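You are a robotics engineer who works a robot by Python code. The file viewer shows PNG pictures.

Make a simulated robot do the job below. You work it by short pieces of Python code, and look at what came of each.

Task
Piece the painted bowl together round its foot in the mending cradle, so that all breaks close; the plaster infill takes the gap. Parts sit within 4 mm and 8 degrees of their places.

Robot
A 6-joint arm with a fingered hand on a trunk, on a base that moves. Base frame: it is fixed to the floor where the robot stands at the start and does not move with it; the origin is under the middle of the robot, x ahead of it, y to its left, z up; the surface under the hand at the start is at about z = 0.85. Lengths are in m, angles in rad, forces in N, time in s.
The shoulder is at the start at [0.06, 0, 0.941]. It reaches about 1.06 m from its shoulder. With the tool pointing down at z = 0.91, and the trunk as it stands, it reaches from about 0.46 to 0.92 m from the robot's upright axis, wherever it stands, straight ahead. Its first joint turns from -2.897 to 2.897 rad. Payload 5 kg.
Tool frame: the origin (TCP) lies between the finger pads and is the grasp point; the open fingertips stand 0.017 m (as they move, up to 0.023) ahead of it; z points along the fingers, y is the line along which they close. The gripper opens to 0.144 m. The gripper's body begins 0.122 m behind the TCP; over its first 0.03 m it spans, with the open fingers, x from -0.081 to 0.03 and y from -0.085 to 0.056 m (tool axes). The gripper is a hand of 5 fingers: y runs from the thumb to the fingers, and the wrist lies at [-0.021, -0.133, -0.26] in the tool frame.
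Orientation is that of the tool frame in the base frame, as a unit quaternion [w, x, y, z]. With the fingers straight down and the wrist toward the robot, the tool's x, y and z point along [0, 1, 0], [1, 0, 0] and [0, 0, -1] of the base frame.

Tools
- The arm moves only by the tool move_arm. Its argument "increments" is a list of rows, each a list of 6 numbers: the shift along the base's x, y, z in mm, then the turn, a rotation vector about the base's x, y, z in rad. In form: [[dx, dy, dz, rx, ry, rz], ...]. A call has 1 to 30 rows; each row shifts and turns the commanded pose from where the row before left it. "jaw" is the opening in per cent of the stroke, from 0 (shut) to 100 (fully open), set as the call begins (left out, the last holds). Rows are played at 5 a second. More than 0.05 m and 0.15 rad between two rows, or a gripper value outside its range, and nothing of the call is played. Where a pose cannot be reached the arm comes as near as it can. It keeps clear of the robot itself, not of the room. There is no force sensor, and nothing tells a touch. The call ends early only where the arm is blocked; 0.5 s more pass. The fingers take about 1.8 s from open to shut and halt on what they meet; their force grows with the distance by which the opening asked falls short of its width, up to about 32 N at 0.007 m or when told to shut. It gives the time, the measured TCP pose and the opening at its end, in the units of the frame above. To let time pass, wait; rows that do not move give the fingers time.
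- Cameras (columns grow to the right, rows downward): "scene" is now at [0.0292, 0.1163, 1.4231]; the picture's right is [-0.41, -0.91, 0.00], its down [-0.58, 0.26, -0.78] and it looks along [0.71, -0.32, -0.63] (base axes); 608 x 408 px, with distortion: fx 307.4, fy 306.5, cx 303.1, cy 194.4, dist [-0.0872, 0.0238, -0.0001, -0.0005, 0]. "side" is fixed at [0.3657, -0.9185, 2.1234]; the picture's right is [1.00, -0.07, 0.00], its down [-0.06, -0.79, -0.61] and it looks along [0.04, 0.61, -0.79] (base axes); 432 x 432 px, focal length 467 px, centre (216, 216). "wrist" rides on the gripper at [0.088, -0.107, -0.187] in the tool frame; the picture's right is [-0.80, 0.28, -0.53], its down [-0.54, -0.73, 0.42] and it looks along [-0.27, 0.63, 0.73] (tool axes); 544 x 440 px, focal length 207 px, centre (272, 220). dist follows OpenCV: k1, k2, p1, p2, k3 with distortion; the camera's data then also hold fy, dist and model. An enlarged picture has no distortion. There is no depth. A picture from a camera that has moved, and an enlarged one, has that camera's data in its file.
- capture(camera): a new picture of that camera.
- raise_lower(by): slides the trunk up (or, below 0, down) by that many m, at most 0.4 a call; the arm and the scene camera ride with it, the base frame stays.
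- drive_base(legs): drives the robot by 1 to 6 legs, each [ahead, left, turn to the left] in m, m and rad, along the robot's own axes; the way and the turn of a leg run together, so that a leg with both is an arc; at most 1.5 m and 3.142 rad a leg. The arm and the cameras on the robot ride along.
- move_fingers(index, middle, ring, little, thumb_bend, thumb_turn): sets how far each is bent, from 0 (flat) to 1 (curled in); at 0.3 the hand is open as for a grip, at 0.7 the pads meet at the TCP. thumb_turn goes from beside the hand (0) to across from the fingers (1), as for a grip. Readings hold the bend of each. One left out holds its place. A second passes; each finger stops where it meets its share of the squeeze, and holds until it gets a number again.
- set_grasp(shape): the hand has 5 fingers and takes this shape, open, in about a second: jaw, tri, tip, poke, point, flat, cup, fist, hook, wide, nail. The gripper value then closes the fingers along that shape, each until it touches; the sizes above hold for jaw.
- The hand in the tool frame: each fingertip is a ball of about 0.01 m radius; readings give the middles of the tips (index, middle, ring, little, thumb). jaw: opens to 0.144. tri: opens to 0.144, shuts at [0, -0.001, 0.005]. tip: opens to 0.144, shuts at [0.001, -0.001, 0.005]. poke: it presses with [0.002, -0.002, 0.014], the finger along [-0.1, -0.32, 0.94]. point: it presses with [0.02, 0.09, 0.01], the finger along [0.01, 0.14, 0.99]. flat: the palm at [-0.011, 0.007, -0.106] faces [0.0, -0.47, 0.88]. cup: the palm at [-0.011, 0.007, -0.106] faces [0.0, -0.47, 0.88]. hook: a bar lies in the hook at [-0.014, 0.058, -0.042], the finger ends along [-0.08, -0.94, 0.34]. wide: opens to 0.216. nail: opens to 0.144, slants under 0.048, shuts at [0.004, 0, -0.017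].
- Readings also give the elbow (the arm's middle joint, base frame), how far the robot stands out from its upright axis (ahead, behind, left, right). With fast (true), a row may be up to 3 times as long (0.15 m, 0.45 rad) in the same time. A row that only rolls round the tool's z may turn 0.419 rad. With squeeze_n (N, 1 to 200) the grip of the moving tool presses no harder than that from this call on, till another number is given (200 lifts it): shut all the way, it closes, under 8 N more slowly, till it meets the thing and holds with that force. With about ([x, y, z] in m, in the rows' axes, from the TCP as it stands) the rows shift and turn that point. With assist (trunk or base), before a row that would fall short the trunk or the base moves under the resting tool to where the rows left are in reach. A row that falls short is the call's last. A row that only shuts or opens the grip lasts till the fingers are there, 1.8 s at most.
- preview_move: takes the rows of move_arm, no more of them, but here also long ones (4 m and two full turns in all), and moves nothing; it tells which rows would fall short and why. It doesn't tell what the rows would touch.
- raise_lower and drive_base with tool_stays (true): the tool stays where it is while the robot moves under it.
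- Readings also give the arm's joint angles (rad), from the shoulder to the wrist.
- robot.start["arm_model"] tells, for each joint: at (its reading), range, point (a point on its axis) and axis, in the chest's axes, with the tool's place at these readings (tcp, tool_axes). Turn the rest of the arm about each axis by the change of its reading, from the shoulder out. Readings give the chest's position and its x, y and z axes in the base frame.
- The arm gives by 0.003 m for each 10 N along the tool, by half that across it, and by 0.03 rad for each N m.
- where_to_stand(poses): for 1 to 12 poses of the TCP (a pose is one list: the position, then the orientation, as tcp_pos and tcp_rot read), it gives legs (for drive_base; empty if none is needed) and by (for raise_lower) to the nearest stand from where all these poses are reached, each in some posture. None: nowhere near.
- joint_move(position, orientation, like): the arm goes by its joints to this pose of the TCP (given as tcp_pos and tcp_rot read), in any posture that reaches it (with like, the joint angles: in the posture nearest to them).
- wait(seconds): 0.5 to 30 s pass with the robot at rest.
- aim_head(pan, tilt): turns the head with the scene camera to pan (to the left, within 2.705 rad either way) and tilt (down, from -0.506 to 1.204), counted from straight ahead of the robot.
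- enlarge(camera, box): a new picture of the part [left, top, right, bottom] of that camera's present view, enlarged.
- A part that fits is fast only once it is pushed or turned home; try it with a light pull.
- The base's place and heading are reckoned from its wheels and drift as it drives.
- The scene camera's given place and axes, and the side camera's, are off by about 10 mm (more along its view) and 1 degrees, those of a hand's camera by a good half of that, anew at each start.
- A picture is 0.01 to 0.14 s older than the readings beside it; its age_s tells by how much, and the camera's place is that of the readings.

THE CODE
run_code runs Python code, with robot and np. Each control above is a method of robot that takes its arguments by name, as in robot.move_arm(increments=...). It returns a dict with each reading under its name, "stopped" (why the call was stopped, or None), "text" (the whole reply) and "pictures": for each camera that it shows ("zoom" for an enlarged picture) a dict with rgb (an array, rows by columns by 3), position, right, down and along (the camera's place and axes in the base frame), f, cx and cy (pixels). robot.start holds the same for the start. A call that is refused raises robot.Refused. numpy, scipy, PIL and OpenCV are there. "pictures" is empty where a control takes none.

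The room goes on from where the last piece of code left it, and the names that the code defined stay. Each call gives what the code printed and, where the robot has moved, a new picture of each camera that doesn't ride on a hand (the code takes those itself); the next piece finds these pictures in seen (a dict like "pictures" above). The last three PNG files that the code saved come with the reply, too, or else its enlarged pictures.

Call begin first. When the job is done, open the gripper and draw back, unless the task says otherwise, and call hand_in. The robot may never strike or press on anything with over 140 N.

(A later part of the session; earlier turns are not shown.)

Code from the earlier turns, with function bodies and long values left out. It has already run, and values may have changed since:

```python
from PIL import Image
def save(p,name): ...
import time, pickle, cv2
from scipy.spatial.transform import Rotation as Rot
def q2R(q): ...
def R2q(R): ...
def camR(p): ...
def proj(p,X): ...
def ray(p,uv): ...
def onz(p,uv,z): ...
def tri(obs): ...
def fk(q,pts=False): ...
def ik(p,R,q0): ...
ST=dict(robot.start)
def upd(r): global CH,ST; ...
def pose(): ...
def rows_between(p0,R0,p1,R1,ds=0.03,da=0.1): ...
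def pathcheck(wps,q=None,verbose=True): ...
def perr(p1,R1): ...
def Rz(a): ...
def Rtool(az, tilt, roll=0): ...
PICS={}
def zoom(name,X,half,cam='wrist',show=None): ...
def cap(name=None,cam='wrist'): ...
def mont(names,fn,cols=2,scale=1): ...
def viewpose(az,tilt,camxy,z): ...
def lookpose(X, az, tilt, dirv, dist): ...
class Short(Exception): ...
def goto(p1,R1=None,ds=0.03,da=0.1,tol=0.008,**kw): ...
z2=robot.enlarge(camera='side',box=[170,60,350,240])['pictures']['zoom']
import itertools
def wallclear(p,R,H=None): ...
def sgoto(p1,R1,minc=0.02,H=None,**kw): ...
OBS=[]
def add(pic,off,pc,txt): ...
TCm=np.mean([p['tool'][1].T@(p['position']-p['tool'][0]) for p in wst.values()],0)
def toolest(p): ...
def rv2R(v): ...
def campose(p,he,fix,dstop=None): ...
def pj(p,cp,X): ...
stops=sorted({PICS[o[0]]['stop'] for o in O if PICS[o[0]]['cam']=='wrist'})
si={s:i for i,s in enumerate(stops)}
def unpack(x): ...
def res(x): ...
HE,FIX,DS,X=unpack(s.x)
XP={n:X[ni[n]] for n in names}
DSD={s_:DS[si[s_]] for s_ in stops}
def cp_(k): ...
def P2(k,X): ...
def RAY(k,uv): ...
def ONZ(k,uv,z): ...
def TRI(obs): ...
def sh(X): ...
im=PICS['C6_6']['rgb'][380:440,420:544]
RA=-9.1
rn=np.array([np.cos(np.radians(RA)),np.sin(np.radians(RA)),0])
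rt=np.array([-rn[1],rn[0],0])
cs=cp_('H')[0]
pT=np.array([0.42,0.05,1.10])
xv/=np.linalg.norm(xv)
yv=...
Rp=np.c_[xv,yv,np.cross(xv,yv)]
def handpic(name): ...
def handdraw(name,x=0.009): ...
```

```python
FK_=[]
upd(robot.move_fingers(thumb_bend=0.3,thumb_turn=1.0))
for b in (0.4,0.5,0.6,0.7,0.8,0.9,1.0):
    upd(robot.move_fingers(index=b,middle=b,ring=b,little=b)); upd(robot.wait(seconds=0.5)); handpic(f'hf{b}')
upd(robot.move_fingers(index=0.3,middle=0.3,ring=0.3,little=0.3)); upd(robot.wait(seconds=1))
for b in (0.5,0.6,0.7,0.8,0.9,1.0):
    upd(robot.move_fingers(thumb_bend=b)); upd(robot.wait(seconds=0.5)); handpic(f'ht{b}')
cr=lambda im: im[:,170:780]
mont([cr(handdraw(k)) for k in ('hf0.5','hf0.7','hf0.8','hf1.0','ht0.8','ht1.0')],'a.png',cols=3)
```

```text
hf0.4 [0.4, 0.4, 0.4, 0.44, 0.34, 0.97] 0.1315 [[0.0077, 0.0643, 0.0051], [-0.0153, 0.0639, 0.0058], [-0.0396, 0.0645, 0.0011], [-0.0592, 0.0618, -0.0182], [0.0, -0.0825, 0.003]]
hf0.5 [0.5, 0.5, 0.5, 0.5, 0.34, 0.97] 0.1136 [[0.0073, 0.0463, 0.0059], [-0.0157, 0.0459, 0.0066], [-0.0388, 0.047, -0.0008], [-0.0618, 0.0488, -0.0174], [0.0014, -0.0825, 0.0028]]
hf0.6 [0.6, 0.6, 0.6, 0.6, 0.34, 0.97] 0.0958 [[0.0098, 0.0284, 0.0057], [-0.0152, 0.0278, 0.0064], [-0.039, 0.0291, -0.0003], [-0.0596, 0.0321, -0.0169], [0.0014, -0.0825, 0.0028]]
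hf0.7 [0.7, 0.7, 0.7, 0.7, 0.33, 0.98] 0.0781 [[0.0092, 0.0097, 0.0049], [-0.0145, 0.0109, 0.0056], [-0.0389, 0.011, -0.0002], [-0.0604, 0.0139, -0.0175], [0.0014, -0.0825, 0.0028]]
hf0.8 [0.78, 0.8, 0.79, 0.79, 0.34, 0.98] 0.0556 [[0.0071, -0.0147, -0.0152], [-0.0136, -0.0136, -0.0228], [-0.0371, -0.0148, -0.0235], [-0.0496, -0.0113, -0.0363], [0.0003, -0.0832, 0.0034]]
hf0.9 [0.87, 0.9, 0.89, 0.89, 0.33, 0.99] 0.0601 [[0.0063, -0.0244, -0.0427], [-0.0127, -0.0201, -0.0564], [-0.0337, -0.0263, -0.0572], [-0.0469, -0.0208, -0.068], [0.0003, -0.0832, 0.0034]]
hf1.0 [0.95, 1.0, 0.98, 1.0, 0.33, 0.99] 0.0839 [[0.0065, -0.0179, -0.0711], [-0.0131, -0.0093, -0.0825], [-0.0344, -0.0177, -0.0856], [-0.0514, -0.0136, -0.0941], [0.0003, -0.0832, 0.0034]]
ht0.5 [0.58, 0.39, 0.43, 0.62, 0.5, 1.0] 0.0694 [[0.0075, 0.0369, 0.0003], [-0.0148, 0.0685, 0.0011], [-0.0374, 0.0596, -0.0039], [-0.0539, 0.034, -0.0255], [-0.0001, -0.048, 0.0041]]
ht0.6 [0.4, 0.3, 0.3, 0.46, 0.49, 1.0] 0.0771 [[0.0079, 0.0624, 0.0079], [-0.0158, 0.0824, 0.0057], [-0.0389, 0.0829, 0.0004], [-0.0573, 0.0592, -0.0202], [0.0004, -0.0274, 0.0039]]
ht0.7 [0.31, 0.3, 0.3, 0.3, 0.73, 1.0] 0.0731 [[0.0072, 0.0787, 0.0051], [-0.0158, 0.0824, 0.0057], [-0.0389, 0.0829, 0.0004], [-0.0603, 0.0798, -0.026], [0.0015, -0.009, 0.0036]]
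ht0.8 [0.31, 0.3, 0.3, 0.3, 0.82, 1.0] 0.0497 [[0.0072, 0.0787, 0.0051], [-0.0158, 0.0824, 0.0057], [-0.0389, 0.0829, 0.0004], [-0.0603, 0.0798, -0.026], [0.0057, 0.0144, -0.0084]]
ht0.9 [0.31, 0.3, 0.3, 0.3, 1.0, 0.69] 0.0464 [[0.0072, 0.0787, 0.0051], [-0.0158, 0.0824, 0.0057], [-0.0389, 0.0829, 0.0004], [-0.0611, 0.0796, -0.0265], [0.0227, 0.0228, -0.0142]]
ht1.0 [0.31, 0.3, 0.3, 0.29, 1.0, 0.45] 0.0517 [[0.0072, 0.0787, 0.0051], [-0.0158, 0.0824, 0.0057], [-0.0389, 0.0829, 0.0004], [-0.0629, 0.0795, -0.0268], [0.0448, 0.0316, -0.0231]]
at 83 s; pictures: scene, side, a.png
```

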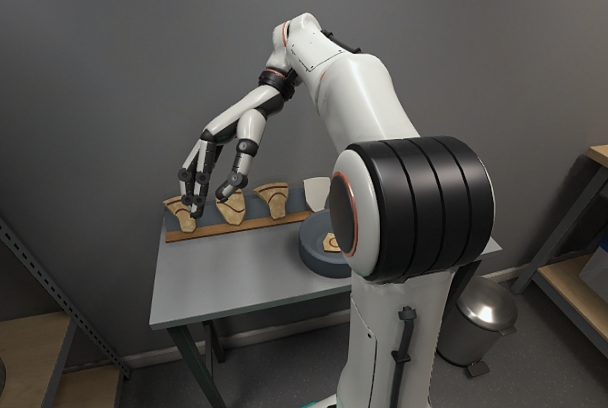

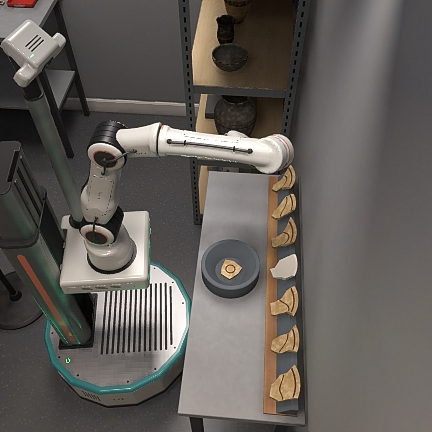

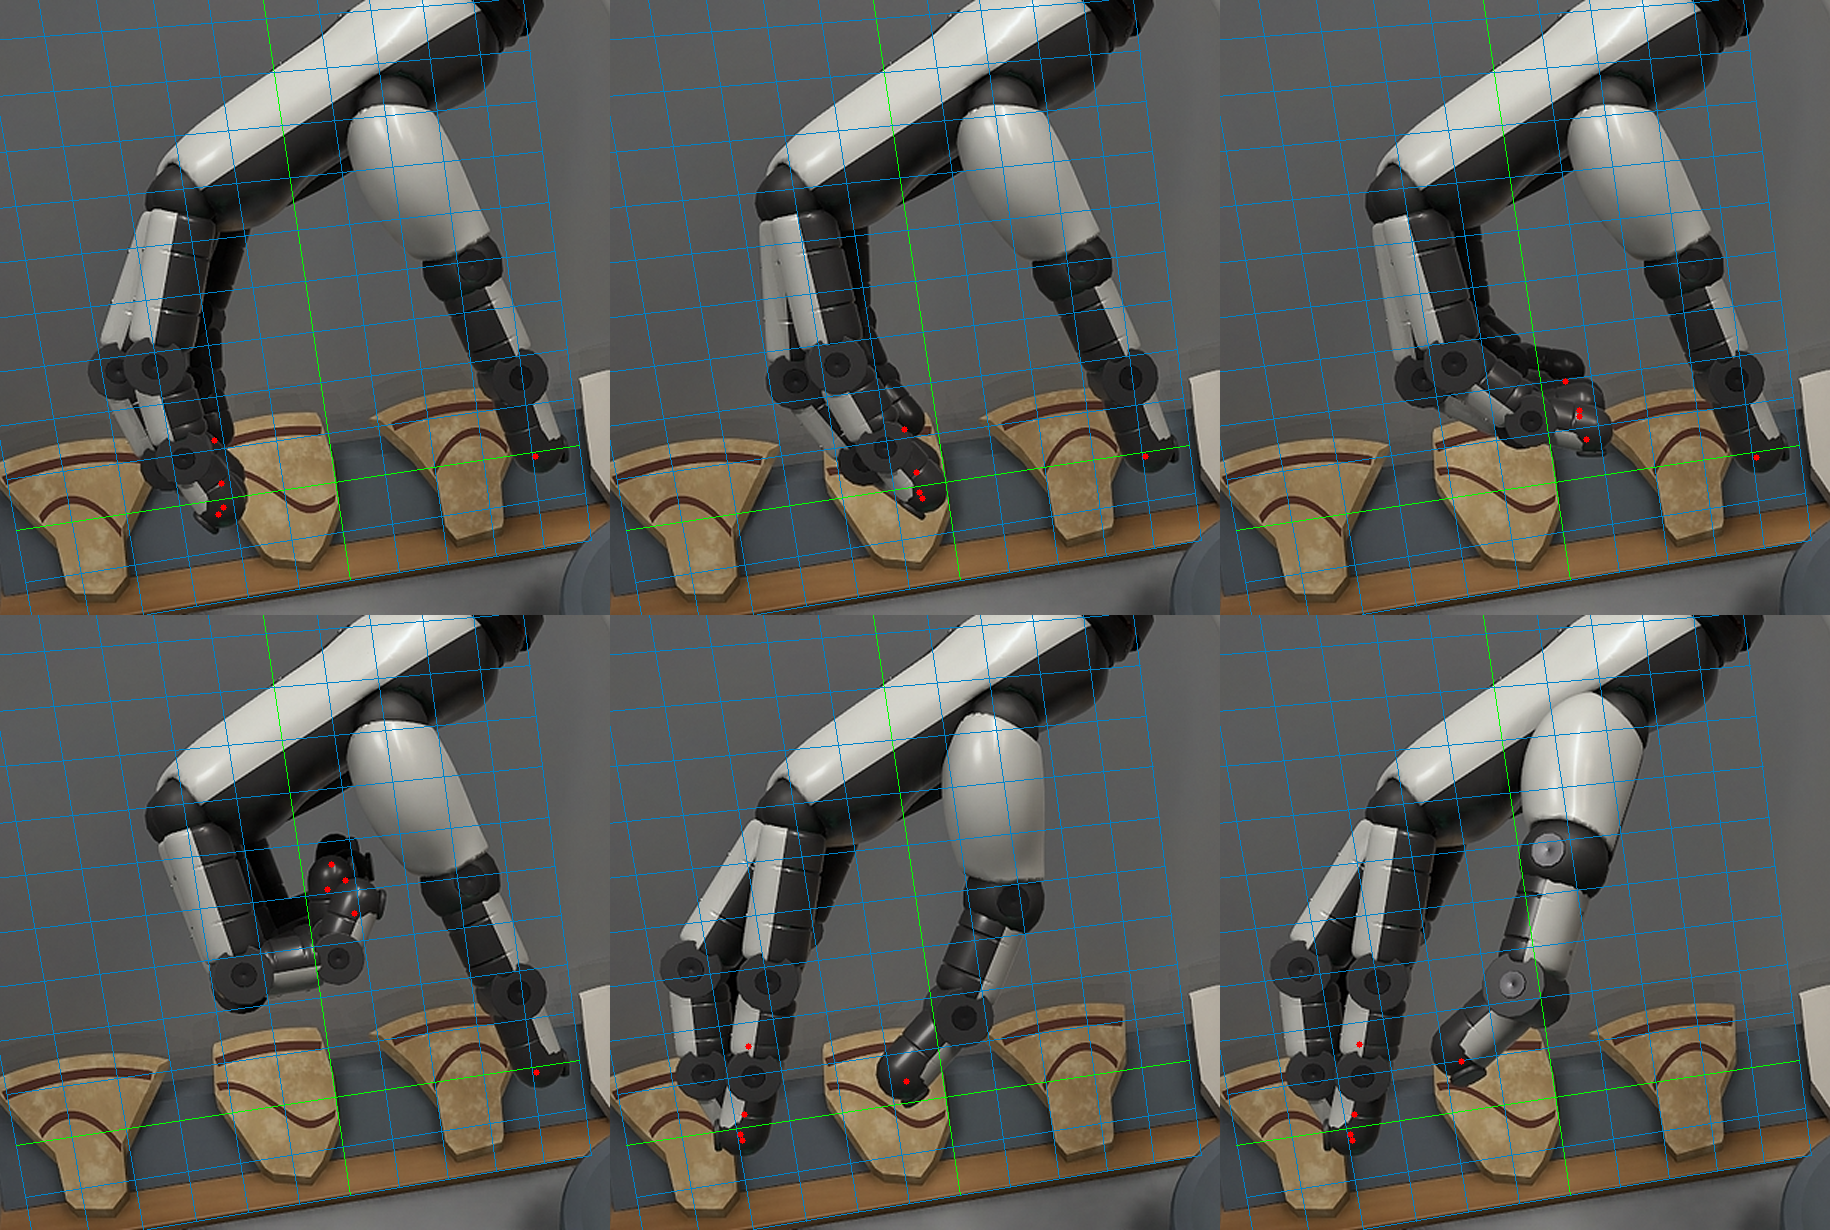

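```python
upd(robot.move_fingers(thumb_bend=0.3))
ORD=[5,4,1,2,6,0,3]   # piece between crack j (its left) and crack j+1 (its right)
SLOT={pc:j for j,pc in enumerate(ORD)}
Fp=np.array([XP[f'F{j}'] for j in range(7)])
ctr=np.array([0.4571,-0.1605])
ctr=TRI([('t0f',(244,664-440)),('T0_f',(283,230)),('T1_f',(837-544,232)),('T2_f',(1385-1088,210)),('T3_f',(272,684-440)),('T4_f',(788-544,646-440)),('T5_f',(1344-1088,642-440)),('T6_f',(276,1062-880))]); print(ctr); ctr=ctr[0][:2]
def rot2(a): return np.array([[np.cos(a),-np.sin(a)],[np.sin(a),np.cos(a)]])
PO={}
for pc in range(7):
    j=SLOT[pc]; a,b=Fp[j,:2]-ctr,Fp[(j+1)%7,:2]-ctr; A,B=XP[f'{pc}L0'][:2],XP[f'{pc}R0'][:2]
    yaw=np.arctan2(*(B-A)[::-1])-np.arctan2(*(b-a)[::-1]); c=(A+B)/2-rot2(yaw)@(a+b)/2
    PO[pc]=np.r_[c,yaw]
def toB(pc,X): return rot2(-PO[pc][2])@(X[:2]-PO[pc][:2])
for j in range(7):
    r_,l_=ORD[j-1],ORD[j]; print('crack',j,r_,'R |',l_,'L')
    for k in range(6):
        o=[]
        for n,pc in ((f'{r_}R{k}',r_),(f'{l_}L{k}',l_)):
            if n in XP:
                v=toB(pc,XP[n]); o.append(f'r {np.linalg.norm(v)*1000:6.1f} az {np.degrees(np.arctan2(v[1],v[0])):7.1f} z {XP[n][2]:.4f}')
            else: o.append(' '*30)
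        print('  ',k,o)
for pc in range(7): print(pc,sh(np.r_[PO[pc][:2],0]),np.degrees(PO[pc][2]))
```

```text
(array([ 0.4545, -0.1614,  0.8733]), [array([1.3, 0.5]), array([-0.3, -0.1]), array([ 0.1, -0.1]), array([1.3, 0.2]), array([0.8, 0.1]), array([1., 0.]), array([ 0.6, -1. ]), array([ 0.3, -0.3])])
crack 0 3 R | 5 L
   0 ['r   36.9 az   109.2 z 0.8672', 'r   37.3 az   109.2 z 0.8667']
   1 ['r   43.5 az   112.5 z 0.8659', 'r   44.2 az   111.2 z 0.8669']
   2 ['r   60.8 az   107.6 z 0.8901', 'r   61.3 az   106.4 z 0.8904']
   3 ['r   77.6 az   100.5 z 0.9108', 'r   77.0 az    99.5 z 0.9101']
   4 ['r   93.7 az   106.0 z 0.9302', '                              ']
   5 ['r   99.6 az   107.7 z 0.9305', 'r   99.2 az   106.6 z 0.9305']
crack 1 5 R | 4 L
   0 ['r   30.5 az    66.5 z 0.8665', 'r   30.4 az    66.7 z 0.8671']
   1 ['r   44.3 az    62.8 z 0.8641', 'r   44.0 az    62.2 z 0.8672']
   2 ['r   61.1 az    56.8 z 0.8901', 'r   61.3 az    56.6 z 0.8892']
   3 ['r   77.8 az    63.8 z 0.9103', 'r   77.6 az    63.4 z 0.9102']
   4 ['                              ', 'r   93.5 az    61.6 z 0.9301']
   5 ['r  100.0 az    61.0 z 0.9298', 'r   99.7 az    60.5 z 0.9302']
crack 2 4 R | 1 L
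   0 ['r   36.2 az     1.8 z 0.8662', 'r   36.3 az     1.4 z 0.8659']
   1 ['r   44.0 az     5.4 z 0.8678', 'r   45.0 az     5.1 z 0.8681']
   2 ['                              ', '                              ']
   3 ['r   77.7 az    14.1 z 0.9103', 'r   77.7 az    13.4 z 0.9111']
   4 ['                              ', 'r   92.8 az     6.4 z 0.9307']
   5 ['r  100.3 az     5.0 z 0.9298', 'r   99.2 az     4.4 z 0.9303']
crack 3 1 R | 2 L
   0 ['r   28.6 az   -40.8 z 0.8658', 'r   28.5 az   -41.6 z 0.8666']
   1 ['r   43.7 az   -43.8 z 0.8659', 'r   43.9 az   -44.7 z 0.8660']
   2 ['r   62.0 az   -49.6 z 0.8868', 'r   61.4 az   -49.6 z 0.8920']
   3 ['                              ', '                              ']
   4 ['                              ', '                              ']
   5 ['r   99.5 az   -33.4 z 0.9300', 'r   99.8 az   -33.1 z 0.9301']
crack 4 2 R | 6 L
   0 ['r   35.3 az   -98.8 z 0.8669', 'r   35.4 az   -99.3 z 0.8654']
   1 ['r   44.3 az   -95.7 z 0.8688', 'r   44.5 az   -97.8 z 0.8666']
   2 ['r   60.3 az   -89.7 z 0.8887', 'r   62.3 az   -90.3 z 0.8892']
   3 ['r   77.5 az   -95.7 z 0.9114', 'r   76.8 az   -95.8 z 0.9098']
   4 ['                              ', '                              ']
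   5 ['r   99.7 az   -91.4 z 0.9305', 'r   99.5 az   -92.0 z 0.9302']
crack 5 6 R | 0 L
   0 ['r   33.4 az  -153.7 z 0.8663', 'r   33.3 az  -154.1 z 0.8671']
   1 ['r   43.5 az  -149.9 z 0.8687', 'r   44.0 az  -151.3 z 0.8671']
   2 ['r   61.6 az  -155.8 z 0.8892', 'r   60.8 az  -156.2 z 0.8914']
   3 ['                              ', '                              ']
   4 ['                              ', '                              ']
   5 ['r   99.7 az  -142.8 z 0.9298', 'r   99.5 az  -143.1 z 0.9309']
crack 6 0 R | 3 L
   0 ['r   27.6 az   163.6 z 0.8670', 'r   27.5 az   162.8 z 0.8664']
   1 ['r   43.1 az   160.4 z 0.8683', 'r   42.9 az   159.9 z 0.8670']
   2 ['r   60.6 az   166.5 z 0.8846', 'r   62.0 az   166.0 z 0.8896']
   3 ['                              ', '                              ']
   4 ['                              ', 'r   93.5 az   152.7 z 0.9301']
   5 ['r   99.8 az   151.5 z 0.9308', 'r   99.5 az   151.2 z 0.9303']
0 [0.5736 0.2668 0.    ] -194.12600354270342
1 [0.5742 0.1489 0.    ] 7.262461846208829
2 [0.5736 0.031  0.    ] 58.48175280225717
3 [ 0.5737 -0.0873  0.    ] -141.27790467056298
4 [ 0.5738 -0.2055  0.    ] -45.107137985569004
5 [ 0.5737 -0.323   0.    ] -91.80022631770669
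6 [ 0.5735 -0.4415  0.    ] -247.9133632903199
at 84 s; pictures: scene, side
```

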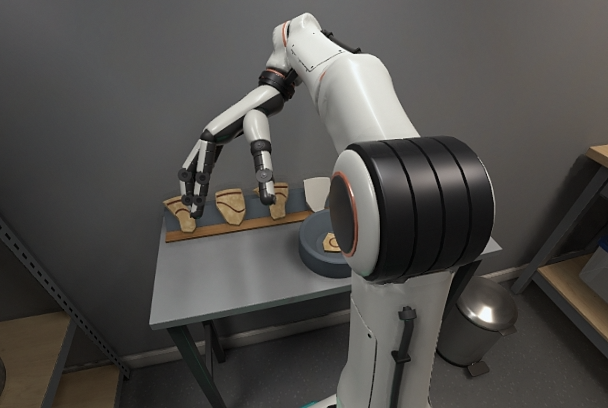

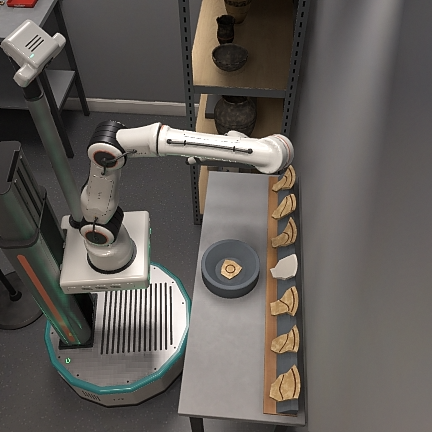

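```python
from scipy.ndimage import map_coordinates, gaussian_filter
RN=[None,0.0438,0.0612,0.0776,0.0997]
CK=np.zeros((7,5,2))  # r, az
for j in range(7):
    r_,l_=ORD[j-1],ORD[j]
    for kk,k in enumerate((0,1,2,3,5)):
        v=[toB(pc,XP[n]) for n,pc in ((f'{r_}R{k}',r_),(f'{l_}L{k}',l_)) if n in XP]
        if v: v=np.mean(v,0); CK[j,kk]=np.linalg.norm(v),np.arctan2(v[1],v[0])
        else:
            vv=[]
            for n,pc in ((f'{r_}R{k}',r_),(f'{l_}L{k}',l_)):
                for o in OBS:
                    if o[1]==n: vv.append(toB(pc,ONZ(o[0],o[2],{2:0.8893,3:0.9103}[k])))
            v=np.mean(vv,0); CK[j,kk]=np.linalg.norm(v),np.arctan2(v[1],v[0])
        if kk: CK[j,kk,0]=RN[kk]
G=dict(r0=0.0438,r1=0.0997,H=0.0714,t=0.008,gap=0.0003)
def ztop(r,G): 
    k=G['H']/(G['r1']-G['r0']); return np.minimum(G['t']+np.maximum(0,r-G['r0'])*k,G['H'])
def zbot(r,G):
    k=G['H']/(G['r1']-G['r0']); return np.minimum(np.maximum(0,r-G['r0'])*k,G['H'])
def pol(c): return np.stack([c[...,0]*np.cos(c[...,1]),c[...,0]*np.sin(c[...,1])],-1)
def outline(pc,CK,G,m=6):
    # plan polygon (clockwise from above), with m samples per segment; returns points and segment ids
    j=SLOT[pc]; L=CK[j].copy(); R=CK[(j+1)%7].copy(); L[4,0]=R[4,0]=G['r1']
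    L[:,1]-=G['gap']/2/L[:,0]; R[:,1]+=G['gap']/2/R[:,0]
    Lp,Rp_=pol(L),pol(R); u=(np.arange(m)/m)[:,None]; P=[]
    for k in range(4): P.append(Lp[k]*(1-u)+Lp[k+1]*u)
    a0=L[4,1]; da=(R[4,1]-a0+np.pi)%(2*np.pi)-np.pi; a=a0+da*np.arange(3*m)/(3*m)
    P.append(G['r1']*np.c_[np.cos(a),np.sin(a)])
    for k in (4,3,2,1): P.append(Rp_[k]*(1-u)+Rp_[k-1]*u)
    P.append(Rp_[0]*(1-u)+Lp[0]*u)
    return np.vstack(P)
def edges3(pc,CK,G,m=6):
    P=outline(pc,CK,G,m); r=np.linalg.norm(P,axis=1)
    return np.c_[P,ztop(r,G)],np.c_[P,zbot(r,G)]
from scipy.spatial import Delaunay
def inpoly(P,Q):
    c=(P*1000).astype(np.float32); return np.array([cv2.pointPolygonTest(c,(float(q[0]*1000),float(q[1]*1000)),True) for q in Q])
MESH={}
def mesh(pc):
    P=outline(pc,CK,G,6); n=len(P)
    rr,aa=np.meshgrid([G['r0'],0.052,0.06,0.068,0.076,0.085,G['r1']-G['t']*(G['r1']-G['r0'])/G['H']],np.radians(np.arange(0,360,4.)))
    Q=np.c_[(rr*np.cos(aa)).ravel(),(rr*np.sin(aa)).ravel()]; Q=Q[inpoly(P,Q)>1.0]
    V=np.vstack([P,Q]); T=Delaunay(V).simplices; T=T[inpoly(P,V[T].mean(1))>0]
    r=np.linalg.norm(V,axis=1); N=len(V)
    i=np.arange(n); side=np.vstack([np.c_[i,(i+1)%n,i+N],np.c_[(i+1)%n,(i+1)%n+N,i+N]])
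    return np.vstack([np.c_[V,ztop(r,G)],np.c_[V,zbot(r,G)]]),np.vstack([T,T+N,side])
for pc in range(7): MESH[pc]=mesh(pc)
def mask(uv,T,shape,s=2):
    M=np.zeros((shape[0]*s,shape[1]*s),np.uint8); q=np.round(((uv+0.5)*s-0.5)*16).clip(-1e6,1e6).astype(np.int32)
    for t in T: cv2.fillConvexPoly(M,q[t],1,8,4)
    return M
def silsamples(pc,pic,cp,Tp):
    # indexes (into top+bottom mid-segment samples) that lie on the silhouette, and outward normals
    t,R=Tp; V,T=MESH[pc]; M=mask(pj(pic,cp,V@R.T+t),T,pic['rgb'].shape)
    a,b=edges3(pc,CK,G); n=len(a)
    E0=np.vstack([a,b]); E1=np.vstack([np.roll(a,-1,0),np.roll(b,-1,0)])
    u0,u1=pj(pic,cp,E0@R.T+t),pj(pic,cp,E1@R.T+t); um=(u0+u1)/2; d=u1-u0; ln=np.linalg.norm(d,axis=1); d/=ln[:,None]+1e-9; nn=np.c_[d[:,1],-d[:,0]]
    sm=lambda u: map_coordinates(M,[(u[:,1]+0.5)*2-0.5,(u[:,0]+0.5)*2-0.5],order=0,cval=2)
    p,m_=sm(um+1.2*nn),sm(um-1.2*nn)
    ok=(p+m_==1)&(ln>1.0); ok[n:]&=np.abs(a[:,2]-b[:,2]+np.roll(a[:,2]-b[:,2],-1))>1e-4
    nn[p==1]*=-1
    return np.where(ok)[0],um[ok],nn[ok]
def midpts(pc,CK,G):
    a,b=edges3(pc,CK,G); return np.vstack([(a+np.roll(a,-1,0))/2,(b+np.roll(b,-1,0))/2])
def findedge(pic,um,nn,w,thr=4):
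    if 'g' not in pic: pic['g']=gaussian_filter(pic['rgb'].astype(np.float32),(0.7,0.7,0))
    g=pic['g']; s_=np.arange(-w-1,w+1.01,0.5); tt=np.c_[-nn[:,1],nn[:,0]]
    prof=0
    for o in (-1,0,1):
        U=um[:,None]+nn[:,None]*s_[None,:,None]+o*tt[:,None]
        prof=prof+np.stack([map_coordinates(g[...,c],[U[...,1],U[...,0]],order=1,mode='nearest') for c in range(3)],-1)/3
    d=np.linalg.norm(prof[:,2:]-prof[:,:-2],axis=2); s2=s_[1:-1]
    k=(d*np.exp(-0.5*(s2/(w*1.2))**2))[:,1:-1].argmax(1)+1; i=np.arange(len(k))
    a,b,c=d[i,k-1],d[i,k],d[i,k+1]; ok=(b>=a)&(b>=c)&(b>thr)
    off=s2[k]+0.5*np.clip(0.5*(a-c)/np.minimum(a-2*b+c,-1e-6),-1,1)
    H_,W_=g.shape[:2]; ok&=(um[:,0]>w)&(um[:,0]<W_-w)&(um[:,1]>w)&(um[:,1]<H_-w)
    ki=np.clip(k+1-5,0,len(s_)-1); ko=np.clip(k+1+5,0,len(s_)-1)
    return um+nn*off[:,None],ok,prof[i,ki],prof[i,ko]
def Tof(v): return v[:3],rv2R(np.r_[v[3:5],0])@rv2R([0,0,v[5]])
PP={pc:np.r_[PO[pc][:2],0.8587,0,0,PO[pc][2]] for pc in range(7)}
def overlay(k,items,sc=1.5,cp=None):
    pic=PICS[k] if isinstance(k,str) else k; cp=cp or cp_(pic); im=cv2.resize(pic['rgb'],None,fx=sc,fy=sc,interpolation=cv2.INTER_CUBIC)
    for pc,(t,R),*col in items:
        a,b=edges3(pc,CK,G)
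        for E,c in ((b,(0,120,255)),(a,col[0] if col else (0,255,0))):
            u=(pj(pic,cp,E@R.T+t)+0.5)*sc-0.5; cv2.polylines(im,[np.round(u*16).clip(-1e6,1e6).astype(np.int32)],True,c,1,cv2.LINE_AA,4)
    return im
mont([overlay(k,[(pc,Tof(PP[pc])) for pc in range(7)],1.2) for k in ('C0_0','B3_3','H_5','S_2')],'a.png')
# cradle circles
def circ(c,r,z,n=72):
    a=np.arange(n)*2*np.pi/n; return np.c_[c[0]+r*np.cos(a),c[1]+r*np.sin(a),np.full(n,z)]
for k,uvs in (('T0_c',[(165,228),(105,228),(80,228),(423,228)]),('H_f',[(792-608,625-410),(718-608,556-410),(692-608,560-410)])):
    for uv in uvs: print(k,uv,[(z,round(np.linalg.norm(ONZ(k,uv,z)[:2]-ctr),4)) for z in (0.866,0.91,0.92,0.93)])
```

```text
T0_c (165, 228) [(0.866, np.float64(0.0463)), (0.91, np.float64(0.0521)), (0.92, np.float64(0.0534)), (0.93, np.float64(0.0547))]
T0_c (105, 228) [(0.866, np.float64(0.0751)), (0.91, np.float64(0.0776)), (0.92, np.float64(0.0782)), (0.93, np.float64(0.0788))]
T0_c (80, 228) [(0.866, np.float64(0.0866)), (0.91, np.float64(0.0879)), (0.92, np.float64(0.0882)), (0.93, np.float64(0.0885))]
T0_c (423, 228) [(0.866, np.float64(0.0982)), (0.91, np.float64(0.0762)), (0.92, np.float64(0.0711)), (0.93, np.float64(0.0661))]
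H_f (184, 215) [(0.866, np.float64(0.0465)), (0.91, np.float64(0.0618)), (0.92, np.float64(0.0679)), (0.93, np.float64(0.0747))]
H_f (110, 146) [(0.866, np.float64(0.0876)), (0.91, np.float64(0.078)), (0.92, np.float64(0.0789)), (0.93, np.float64(0.0808))]
H_f (84, 150) [(0.866, np.float64(0.0966)), (0.91, np.float64(0.0885)), (0.92, np.float64(0.0893)), (0.93, np.float64(0.0911))]
at 84 s; pictures: a.png
```

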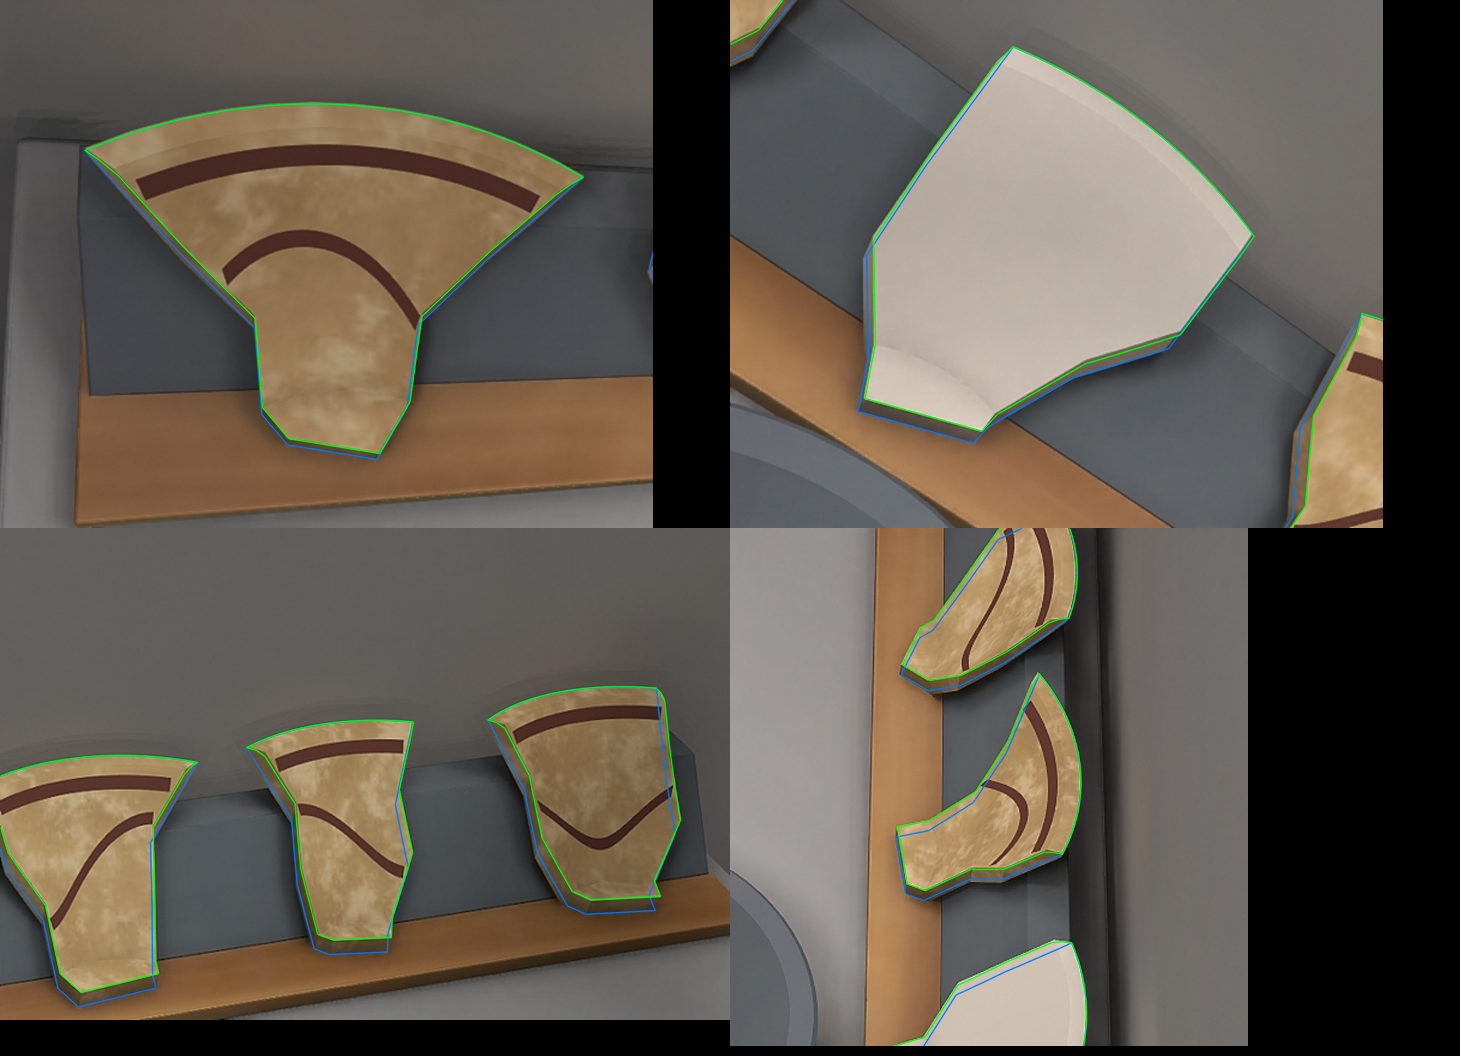

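```python
CRD=np.array([ctr[0],ctr[1],0.0463,0.866,0.0775,0.908,0.0898])  # cx,cy,rfloor,zfloor,rtop,ztop,rout
FP=np.array([ctr[0],ctr[1],0.8743,0.0])
def footpts(CK,FP):
    P=pol(CK[:,0])@rot2(FP[3]).T+FP[:2]; u=np.linspace(0.15,0.85,6)[:,None,None]
    Q=(P*(1-u)+np.roll(P,-1,0)*u).transpose(1,0,2).reshape(-1,2); d=np.repeat(np.roll(P,-1,0)-P,6,0)
    return np.c_[Q,np.full(len(Q),FP[2])],np.c_[d,np.zeros(len(d))]
def crpts(CRD):
    A=np.vstack([circ(CRD,CRD[2],CRD[3],48),circ(CRD,CRD[4],CRD[5],48)]); return A,np.c_[-(A[:,1]-CRD[1]),A[:,0]-CRD[0],np.zeros(len(A))]
def lin_samples(pic,cp,A,D):
    u=pj(pic,cp,A); d=pj(pic,cp,A+D*0.001)-u; d/=np.linalg.norm(d,axis=1)[:,None]; return u,np.c_[d[:,1],-d[:,0]]
ppics=[k for k in PICS if '_' in k and k[0] in 'ABCHS' and k.split('_')[1].isdigit()]
cpics=[k for k in PICS if k[0] in 'T' and '_' in k]+['t0f','t0c','H_f','S_f']
stops=sorted({PICS[k]['stop'] for k in ppics+cpics if PICS[k]['cam']=='wrist'}); si={s_:i for i,s_ in enumerate(stops)}
def pack():
    return np.r_[HE,FIX['scene'],FIX['side'],np.ravel([DSD.get(s_,np.zeros(6)) for s_ in stops]),CK[:,0,0],CK[:,:,1].ravel(),CK[0,1:4,0],[G[k] for k in ('r0','r1','H','t','gap')],np.ravel([PP[p] for p in range(7)]),CRD,FP]
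def unp(x):
    i=[0]
    def tk(n): i[0]+=n; return x[i[0]-n:i[0]].copy()
    he=tk(6);fix={'scene':tk(6),'side':tk(6)};ds=tk(6*len(stops)).reshape(-1,6);ck=np.zeros((7,5,2));ck[:,0,0]=tk(7);ck[:,:,1]=tk(35).reshape(7,5);ck[:,1:4,0]=tk(3)
    g=dict(zip(('r0','r1','H','t','gap'),tk(5)));ck[:,4,0]=g['r1'];pp=tk(42).reshape(7,6)
    return he,fix,ds,ck,g,pp,tk(7),tk(4)
def collect(w):
    D=[]
    for k in ppics:
        pic=PICS[k];cp=cp_(k);pc=int(k.split('_')[1])
        idx,um,nn=silsamples(pc,pic,cp,Tof(PP[pc])); e,ok,ci,co=findedge(pic,um,nn,w)
        if ok.sum()>10: D.append((k,pc,idx[ok],e[ok],nn[ok]))
    for k in cpics:
        pic=PICS[k];cp=cp_(k)
        for nm,(A,Dd) in (('foot',footpts(CK,FP)),('cr',crpts(CRD))):
            um,nn=lin_samples(pic,cp,A,Dd); e,ok,ci,co=findedge(pic,um,nn,w if nm=='foot' else w+1,thr=2.5)
            D.append((k,nm,np.where(ok)[0],e[ok],nn[ok]))
    return D
def res2(x,D):
    he,fix,ds,ck,g,pp,crd,fp=unp(x); W={'foot':footpts(ck,fp)[0],'cr':crpts(crd)[0]}
    for pc in range(7):
        t,R=Tof(pp[pc]); W[pc]=midpts(pc,ck,g)@R.T+t
    r=[];cc={}
    for k,nm,idx,e,nn in D:
        p=PICS[k]; key=(p['cam'],p['stop'])
        if key not in cc: cc[key]=campose(p,he,fix,ds[si[p['stop']]] if p['cam']=='wrist' else None)
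        r.append(((pj(p,cc[key],W[nm][idx])-e)*nn).sum(1)/0.8)
    pr=[he[:3]/0.006,he[3:]/0.012]+[np.r_[f[:3]/0.015,f[3:]/0.02] for f in fix.values()]+[(ds[:,:3]/0.0006).ravel(),(ds[:,3:]/0.001).ravel(),(pp[:,3:5]/0.02).ravel(),[fp[3]/1e-5]]
    return np.concatenate(r),np.concatenate(pr)
def gn(fun,x,it=3,c=1.0,eps=1e-6):
    for _ in range(it):
        r,p=fun(x); f0=np.r_[r,p]; J=np.zeros((len(f0),len(x)))
        for i in range(len(x)):
            xx=x.copy();xx[i]+=eps; J[:,i]=(np.concatenate(fun(xx))-f0)/eps
        dx=np.zeros(len(x))
        for __ in range(6):
            rr=(f0+J@dx)[:len(r)]; w=np.r_[1/(1+(rr/c)**2),np.ones(len(p))]
            A=J.T@(J*w[:,None]); dx=-np.linalg.solve(A+1e-6*np.eye(len(x)),J.T@(w*f0))
        x=x+dx
    return x,A
t0=time.time()
for w in (5,3,2):
    D=collect(w); x,A=gn(lambda x:res2(x,D),pack(),it=2)
    HE,FIX,ds,CK,G,pp,CRD,FP=unp(x); DSD.update({s_:ds[si[s_]] for s_ in stops}); PP={p:pp[p] for p in range(7)}
    for pc in range(7): MESH[pc]=mesh(pc)
    r,_=res2(x,D); print(w,len(r),np.median(np.abs(r))*0.8,time.time()-t0)
sd=np.sqrt(np.diag(np.linalg.inv(A)))
print('HE',HE,sd[:6]);print(FIX);print(G);print('CRD',CRD,'FP',FP,sd[-11:]);print(CK[0,:,0],ds.std(0))
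for pc in range(7): print(pc,sh(PP[pc][:3]),np.degrees(PP[pc][3:]))
print(np.degrees(CK[:,:,1]))
```

```text
5 5244 0.17440059767079955 10.341550827026367
3 5359 0.15495707570592368 17.592831134796143
2 5131 0.135700437764954 24.91033148765564
Traceback (most recent call last):
  File "code26", line 63, in <module>
    sd=np.sqrt(np.diag(np.linalg.inv(A)))
                       ~~~~~~~~~~~~~^^^
numpy.linalg.LinAlgError: Singular matrix
at 84 s; pictures: none, as the robot has not moved
```

```python
sd=np.sqrt(np.diag(np.linalg.inv(A+1e-6*np.eye(len(A)))))
print('HE',HE,sd[:6]);print(FIX);print(G);print('CRD',CRD,'FP',FP,sd[-11:]);print(CK[0,:,0],ds.std(0))
for pc in range(7): print(pc,sh(PP[pc][:3]),np.degrees(PP[pc][3:]))
print(np.degrees(CK[:,:,1]))
# mass centres, slot azimuths
COM={};MID={}
for pc in range(7):
    P=outline(pc,CK,G); g_=np.mgrid[-0.1:0.1:0.001,-0.1:0.1:0.001].reshape(2,-1).T; g_=g_[inpoly(P,g_)>0]; r=np.linalg.norm(g_,axis=1); h=ztop(r,G)-zbot(r,G)
    COM[pc]=(np.c_[g_,(ztop(r,G)+zbot(r,G))/2]*h[:,None]).sum(0)/h.sum(); j=SLOT[pc]
    az=np.degrees(np.arctan2(COM[pc][1],COM[pc][0])); MID[pc]=az
    print(pc,'vol cc',round(h.sum()*1e-6*1e6,1),'com r',round(np.linalg.norm(COM[pc][:2]),4),'z',round(COM[pc][2],4),'az',round(az,1),'rim',np.degrees(CK[j,4,1]).round(1),np.degrees(CK[(j+1)%7,4,1]).round(1),'on rack az-RA',round((az+np.degrees(PP[pc][5])-RA+180)%360-180,1))
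```

```text
HE [-0.0051  0.003   0.0068  0.005   0.0079  0.0013] [0.0003 0.0004 0.0006 0.0007 0.0006 0.0007]
{'scene': array([-0.0072,  0.0069,  0.0141, -0.0188,  0.0044,  0.0121]), 'side': array([-0.003 ,  0.011 ,  0.    ,  0.0021,  0.0061, -0.0013])}
{'r0': np.float64(0.04636946532196339), 'r1': np.float64(0.10083079297389264), 'H': np.float64(0.07099849468384317), 't': np.float64(0.01012733038362247), 'gap': np.float64(0.000546388757665968)}
CRD [ 0.4545 -0.1613  0.0467  0.8664  0.0779  0.9072  0.0898] FP [ 0.4545 -0.1613  0.8743  0.    ] [   0.0002    0.0002    0.        0.0006    0.0001    0.0006 1000.        0.0002    0.0002    0.0006    0.    ]
[0.0374 0.0437 0.062  0.078  0.1008] [0.0004 0.0004 0.0004 0.0005 0.0003 0.0004]
0 [0.5737 0.2665 0.8576] [   0.3676   -0.4438 -193.6942]
1 [0.574  0.1484 0.8573] [-0.0795 -0.7883  6.9203]
2 [0.5737 0.0305 0.8576] [ 0.1304 -0.5105 59.1386]
3 [ 0.5737 -0.0877  0.8576] [   0.35     -0.7933 -140.3179]
4 [ 0.5736 -0.2057  0.8576] [  0.4528  -0.7068 -44.9303]
5 [ 0.5735 -0.3236  0.8577] [  0.0602  -0.7726 -91.5066]
6 [ 0.5735 -0.4417  0.8577] [  -0.1674   -0.7354 -247.8   ]
[[ 108.8983  111.8905  106.8597   99.9557  107.1586]
 [  66.8178   62.7446   56.8877   63.8936   60.9208]
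 [   1.9306    5.0706   11.0707   13.9906    4.8429]
 [ -41.0433  -44.1346  -50.0464  -43.0868  -32.7936]
 [ -99.1559  -96.9635  -90.0912  -96.0549  -91.8545]
 [-154.0789 -151.1573 -156.0373 -148.0656 -142.8421]
 [ 162.8664  159.7523  165.9711  157.9241  150.8494]]
0 vol cc 38.1 com r 0.0691 z 0.0393 az -175.5 rim -142.8 150.8 on rack az-RA -0.0
1 vol cc 38.8 com r 0.0665 z 0.0356 az -16.4 rim 4.8 -32.8 on rack az-RA -0.4
2 vol cc 38.3 com r 0.0676 z 0.0375 az -67.7 rim -32.8 -91.9 on rack az-RA 0.5
3 vol cc 40.0 com r 0.0666 z 0.0361 az 131.6 rim 150.8 107.2 on rack az-RA 0.4
4 vol cc 38.8 com r 0.0666 z 0.0361 az 35.7 rim 60.9 4.8 on rack az-RA -0.1
5 vol cc 32.0 com r 0.0674 z 0.0356 az 83.1 rim 107.2 60.9 on rack az-RA 0.7
6 vol cc 41.0 com r 0.0665 z 0.0358 az -121.6 rim -91.9 -142.8 on rack az-RA -0.3
at 84 s; pictures: none, as the robot has not moved
```

```python
G['tf']=0.008
def ztop(r,G): 
    k=G['H']/(G['r1']-G['r0']); return np.minimum(np.maximum(G['tf'],G['t']+(r-G['r0'])*k),G['H'])
GK=('r0','r1','H','t','gap','tf')
def pack():
    return np.r_[HE,FIX['scene'],FIX['side'],np.ravel([DSD.get(s_,np.zeros(6)) for s_ in stops]),CK[:,0,0],CK[:,:,1].ravel(),CK[0,1:4,0],[G[k] for k in GK],np.ravel([PP[p] for p in range(7)]),CRD,FP]
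def unp(x):
    i=[0]
    def tk(n): i[0]+=n; return x[i[0]-n:i[0]].copy()
    he=tk(6);fix={'scene':tk(6),'side':tk(6)};ds=tk(6*len(stops)).reshape(-1,6);ck=np.zeros((7,5,2));ck[:,0,0]=tk(7);ck[:,:,1]=tk(35).reshape(7,5);ck[:,1:4,0]=tk(3)
    g=dict(zip(GK,tk(6)));ck[:,4,0]=g['r1'];pp=tk(42).reshape(7,6)
    return he,fix,ds,ck,g,pp,tk(7),tk(4)
for w in (3,2,2):
    for pc in range(7): MESH[pc]=mesh(pc)
    D=collect(w); x,A=gn(lambda x:res2(x,D),pack(),it=2)
    HE,FIX,ds,CK,G,pp,CRD,FP=unp(x); DSD.update({s_:ds[si[s_]] for s_ in stops}); PP={p:pp[p] for p in range(7)}
    r,_=res2(x,D); print(w,len(r),np.median(np.abs(r))*0.8)
for pc in range(7): MESH[pc]=mesh(pc)
print('HE',HE);print(G);print('CRD',CRD,'FP',FP);print(CK[0,:,0])
for pc in range(7): print(pc,sh(PP[pc][:3]),np.degrees(PP[pc][3:]))
pickle.dump((HE,FIX,CK,G,PP,CRD,FP,DSD),open('model.pkl','wb'))
upd(robot.set_grasp(shape='jaw'))
upd(robot.move_arm(increments=[[0]*6],jaw=10))
HB10=np.array(list(itertools.product([-0.082,0.034],[-0.075,0.072],[-0.11,0.018]))+list(itertools.product([-0.082,0.034],[-0.094,0.056],[-0.184])))
# camera close to the wall, past the table's left end
R1=Rtool(RA-80,10); c=rn*0.635+rt*0.37+np.array([0,0,1.25]); p1=c-R1@(TCm+HE[:3]); print(p1,sh(p1),wallclear(p1,R1,HB10),sh(p1+R1@np.array([-0.021,-0.133,-0.26])))
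for nm,uv in (('post',(262,262)),('post2',(298,30)),('front',(72,247)),('front2',(262,255))): print(nm,[sh(ONZ(dict(z2,cam='side',stop=0),uv,h)) for h in (0.5,0.8,1.1)])
```

```text
3 5386 0.14455529019594607
2 5226 0.1301416977039397
2 5245 0.13076106976431418
HE [-0.0052  0.0032  0.0069  0.0055  0.0078  0.0011]
{'r0': np.float64(0.04652436218417019), 'r1': np.float64(0.1005451965530444), 'H': np.float64(0.07107267982681588), 't': np.float64(0.010996896371276068), 'gap': np.float64(0.0004503367113788652), 'tf': np.float64(0.008300818602595612)}
CRD [ 0.4545 -0.1613  0.0467  0.8663  0.0779  0.9071  0.0898] FP [ 0.4545 -0.1613  0.8742  0.    ]
[0.0375 0.0438 0.0619 0.0778 0.1005]
0 [0.5736 0.2665 0.8578] [   0.3637   -0.0544 -193.7224]
1 [0.5738 0.1484 0.8577] [ 0.0001 -0.2625  6.8834]
2 [0.5735 0.0305 0.858 ] [ 0.2108 -0.0818 59.1275]
3 [ 0.5736 -0.0876  0.858 ] [   0.1655   -0.2903 -140.504 ]
4 [ 0.5734 -0.2058  0.8582] [  0.2682  -0.1479 -45.0533]
5 [ 0.5735 -0.3237  0.858 ] [ -0.0951  -0.338  -91.6186]
6 [ 0.5735 -0.4419  0.858 ] [  -0.1298   -0.3296 -247.744 ]
[0.6049 0.1925 1.0538] [0.5668 0.2858 1.0538] 0.016028754061093498 [0.5312 0.3667 1.3329]
post [array([0.6603, 0.7019, 0.5   ]), array([0.631 , 0.4177, 0.8   ]), array([0.6017, 0.1335, 1.1   ])]
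post2 [array([0.7433, 1.4639, 0.5   ]), array([0.6986, 1.039 , 0.8   ]), array([0.654 , 0.6141, 1.1   ])]
front [array([0.282 , 0.7129, 0.5   ]), array([0.3225, 0.4266, 0.8   ]), array([0.363 , 0.1404, 1.1   ])]
front2 [array([0.6603, 0.7209, 0.5   ]), array([0.631 , 0.4332, 0.8   ]), array([0.6016, 0.1454, 1.1   ])]
at 88 s; pictures: scene, side
```

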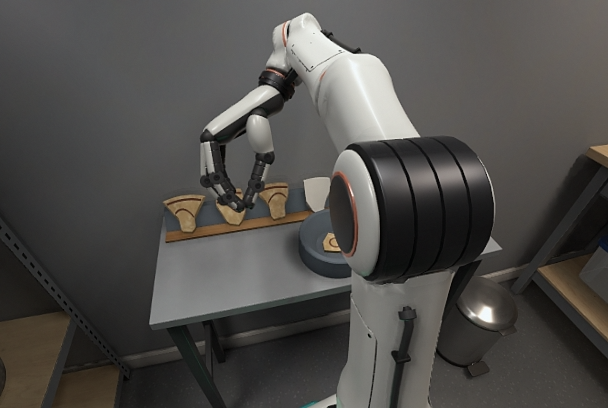

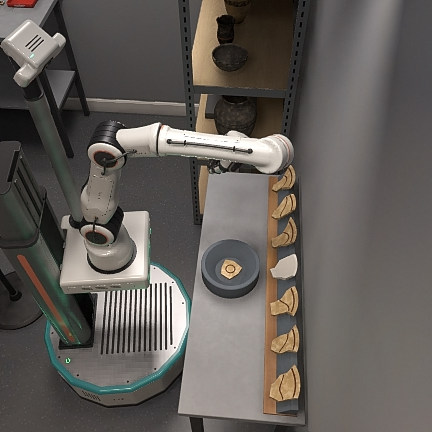

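```python
R1=Rtool(RA-80,15); c=rn*0.62+rt*0.37+np.array([0,0,1.24]); p1=c-R1@(TCm+HE[:3])
pm=np.array([0.47,0.05,1.08]); Rm=Rtool(RA,12)
pathcheck([(pm,Rm),(p1,R1)]); print(wallclear(p1,R1,HB10))
sgoto(pm,Rm,H=HB10); sgoto(p1,R1,H=HB10)
cap('W0'); zoom('W0a',rn*0.695+rt*0.33+[0,0,0.85],0.05); zoom('W0b',rn*0.695+rt*0.45+[0,0,0.05],0.05)
mont(['W0','W0a','W0b'],'a.png',scale=1.5)
```

```text
[0.47 0.05 1.08] [-0.1229 -0.3147  0.      1.8029 -0.5476  1.4648 -0.1247] 0.0 0.25
   [0.5898 0.2123 1.0383] [-0.4941  0.3878  0.      1.106  -1.184   2.2897  1.1583] 0.0 0.25
0.03092774040178381
at 95 s; pictures: scene, side, a.png
```

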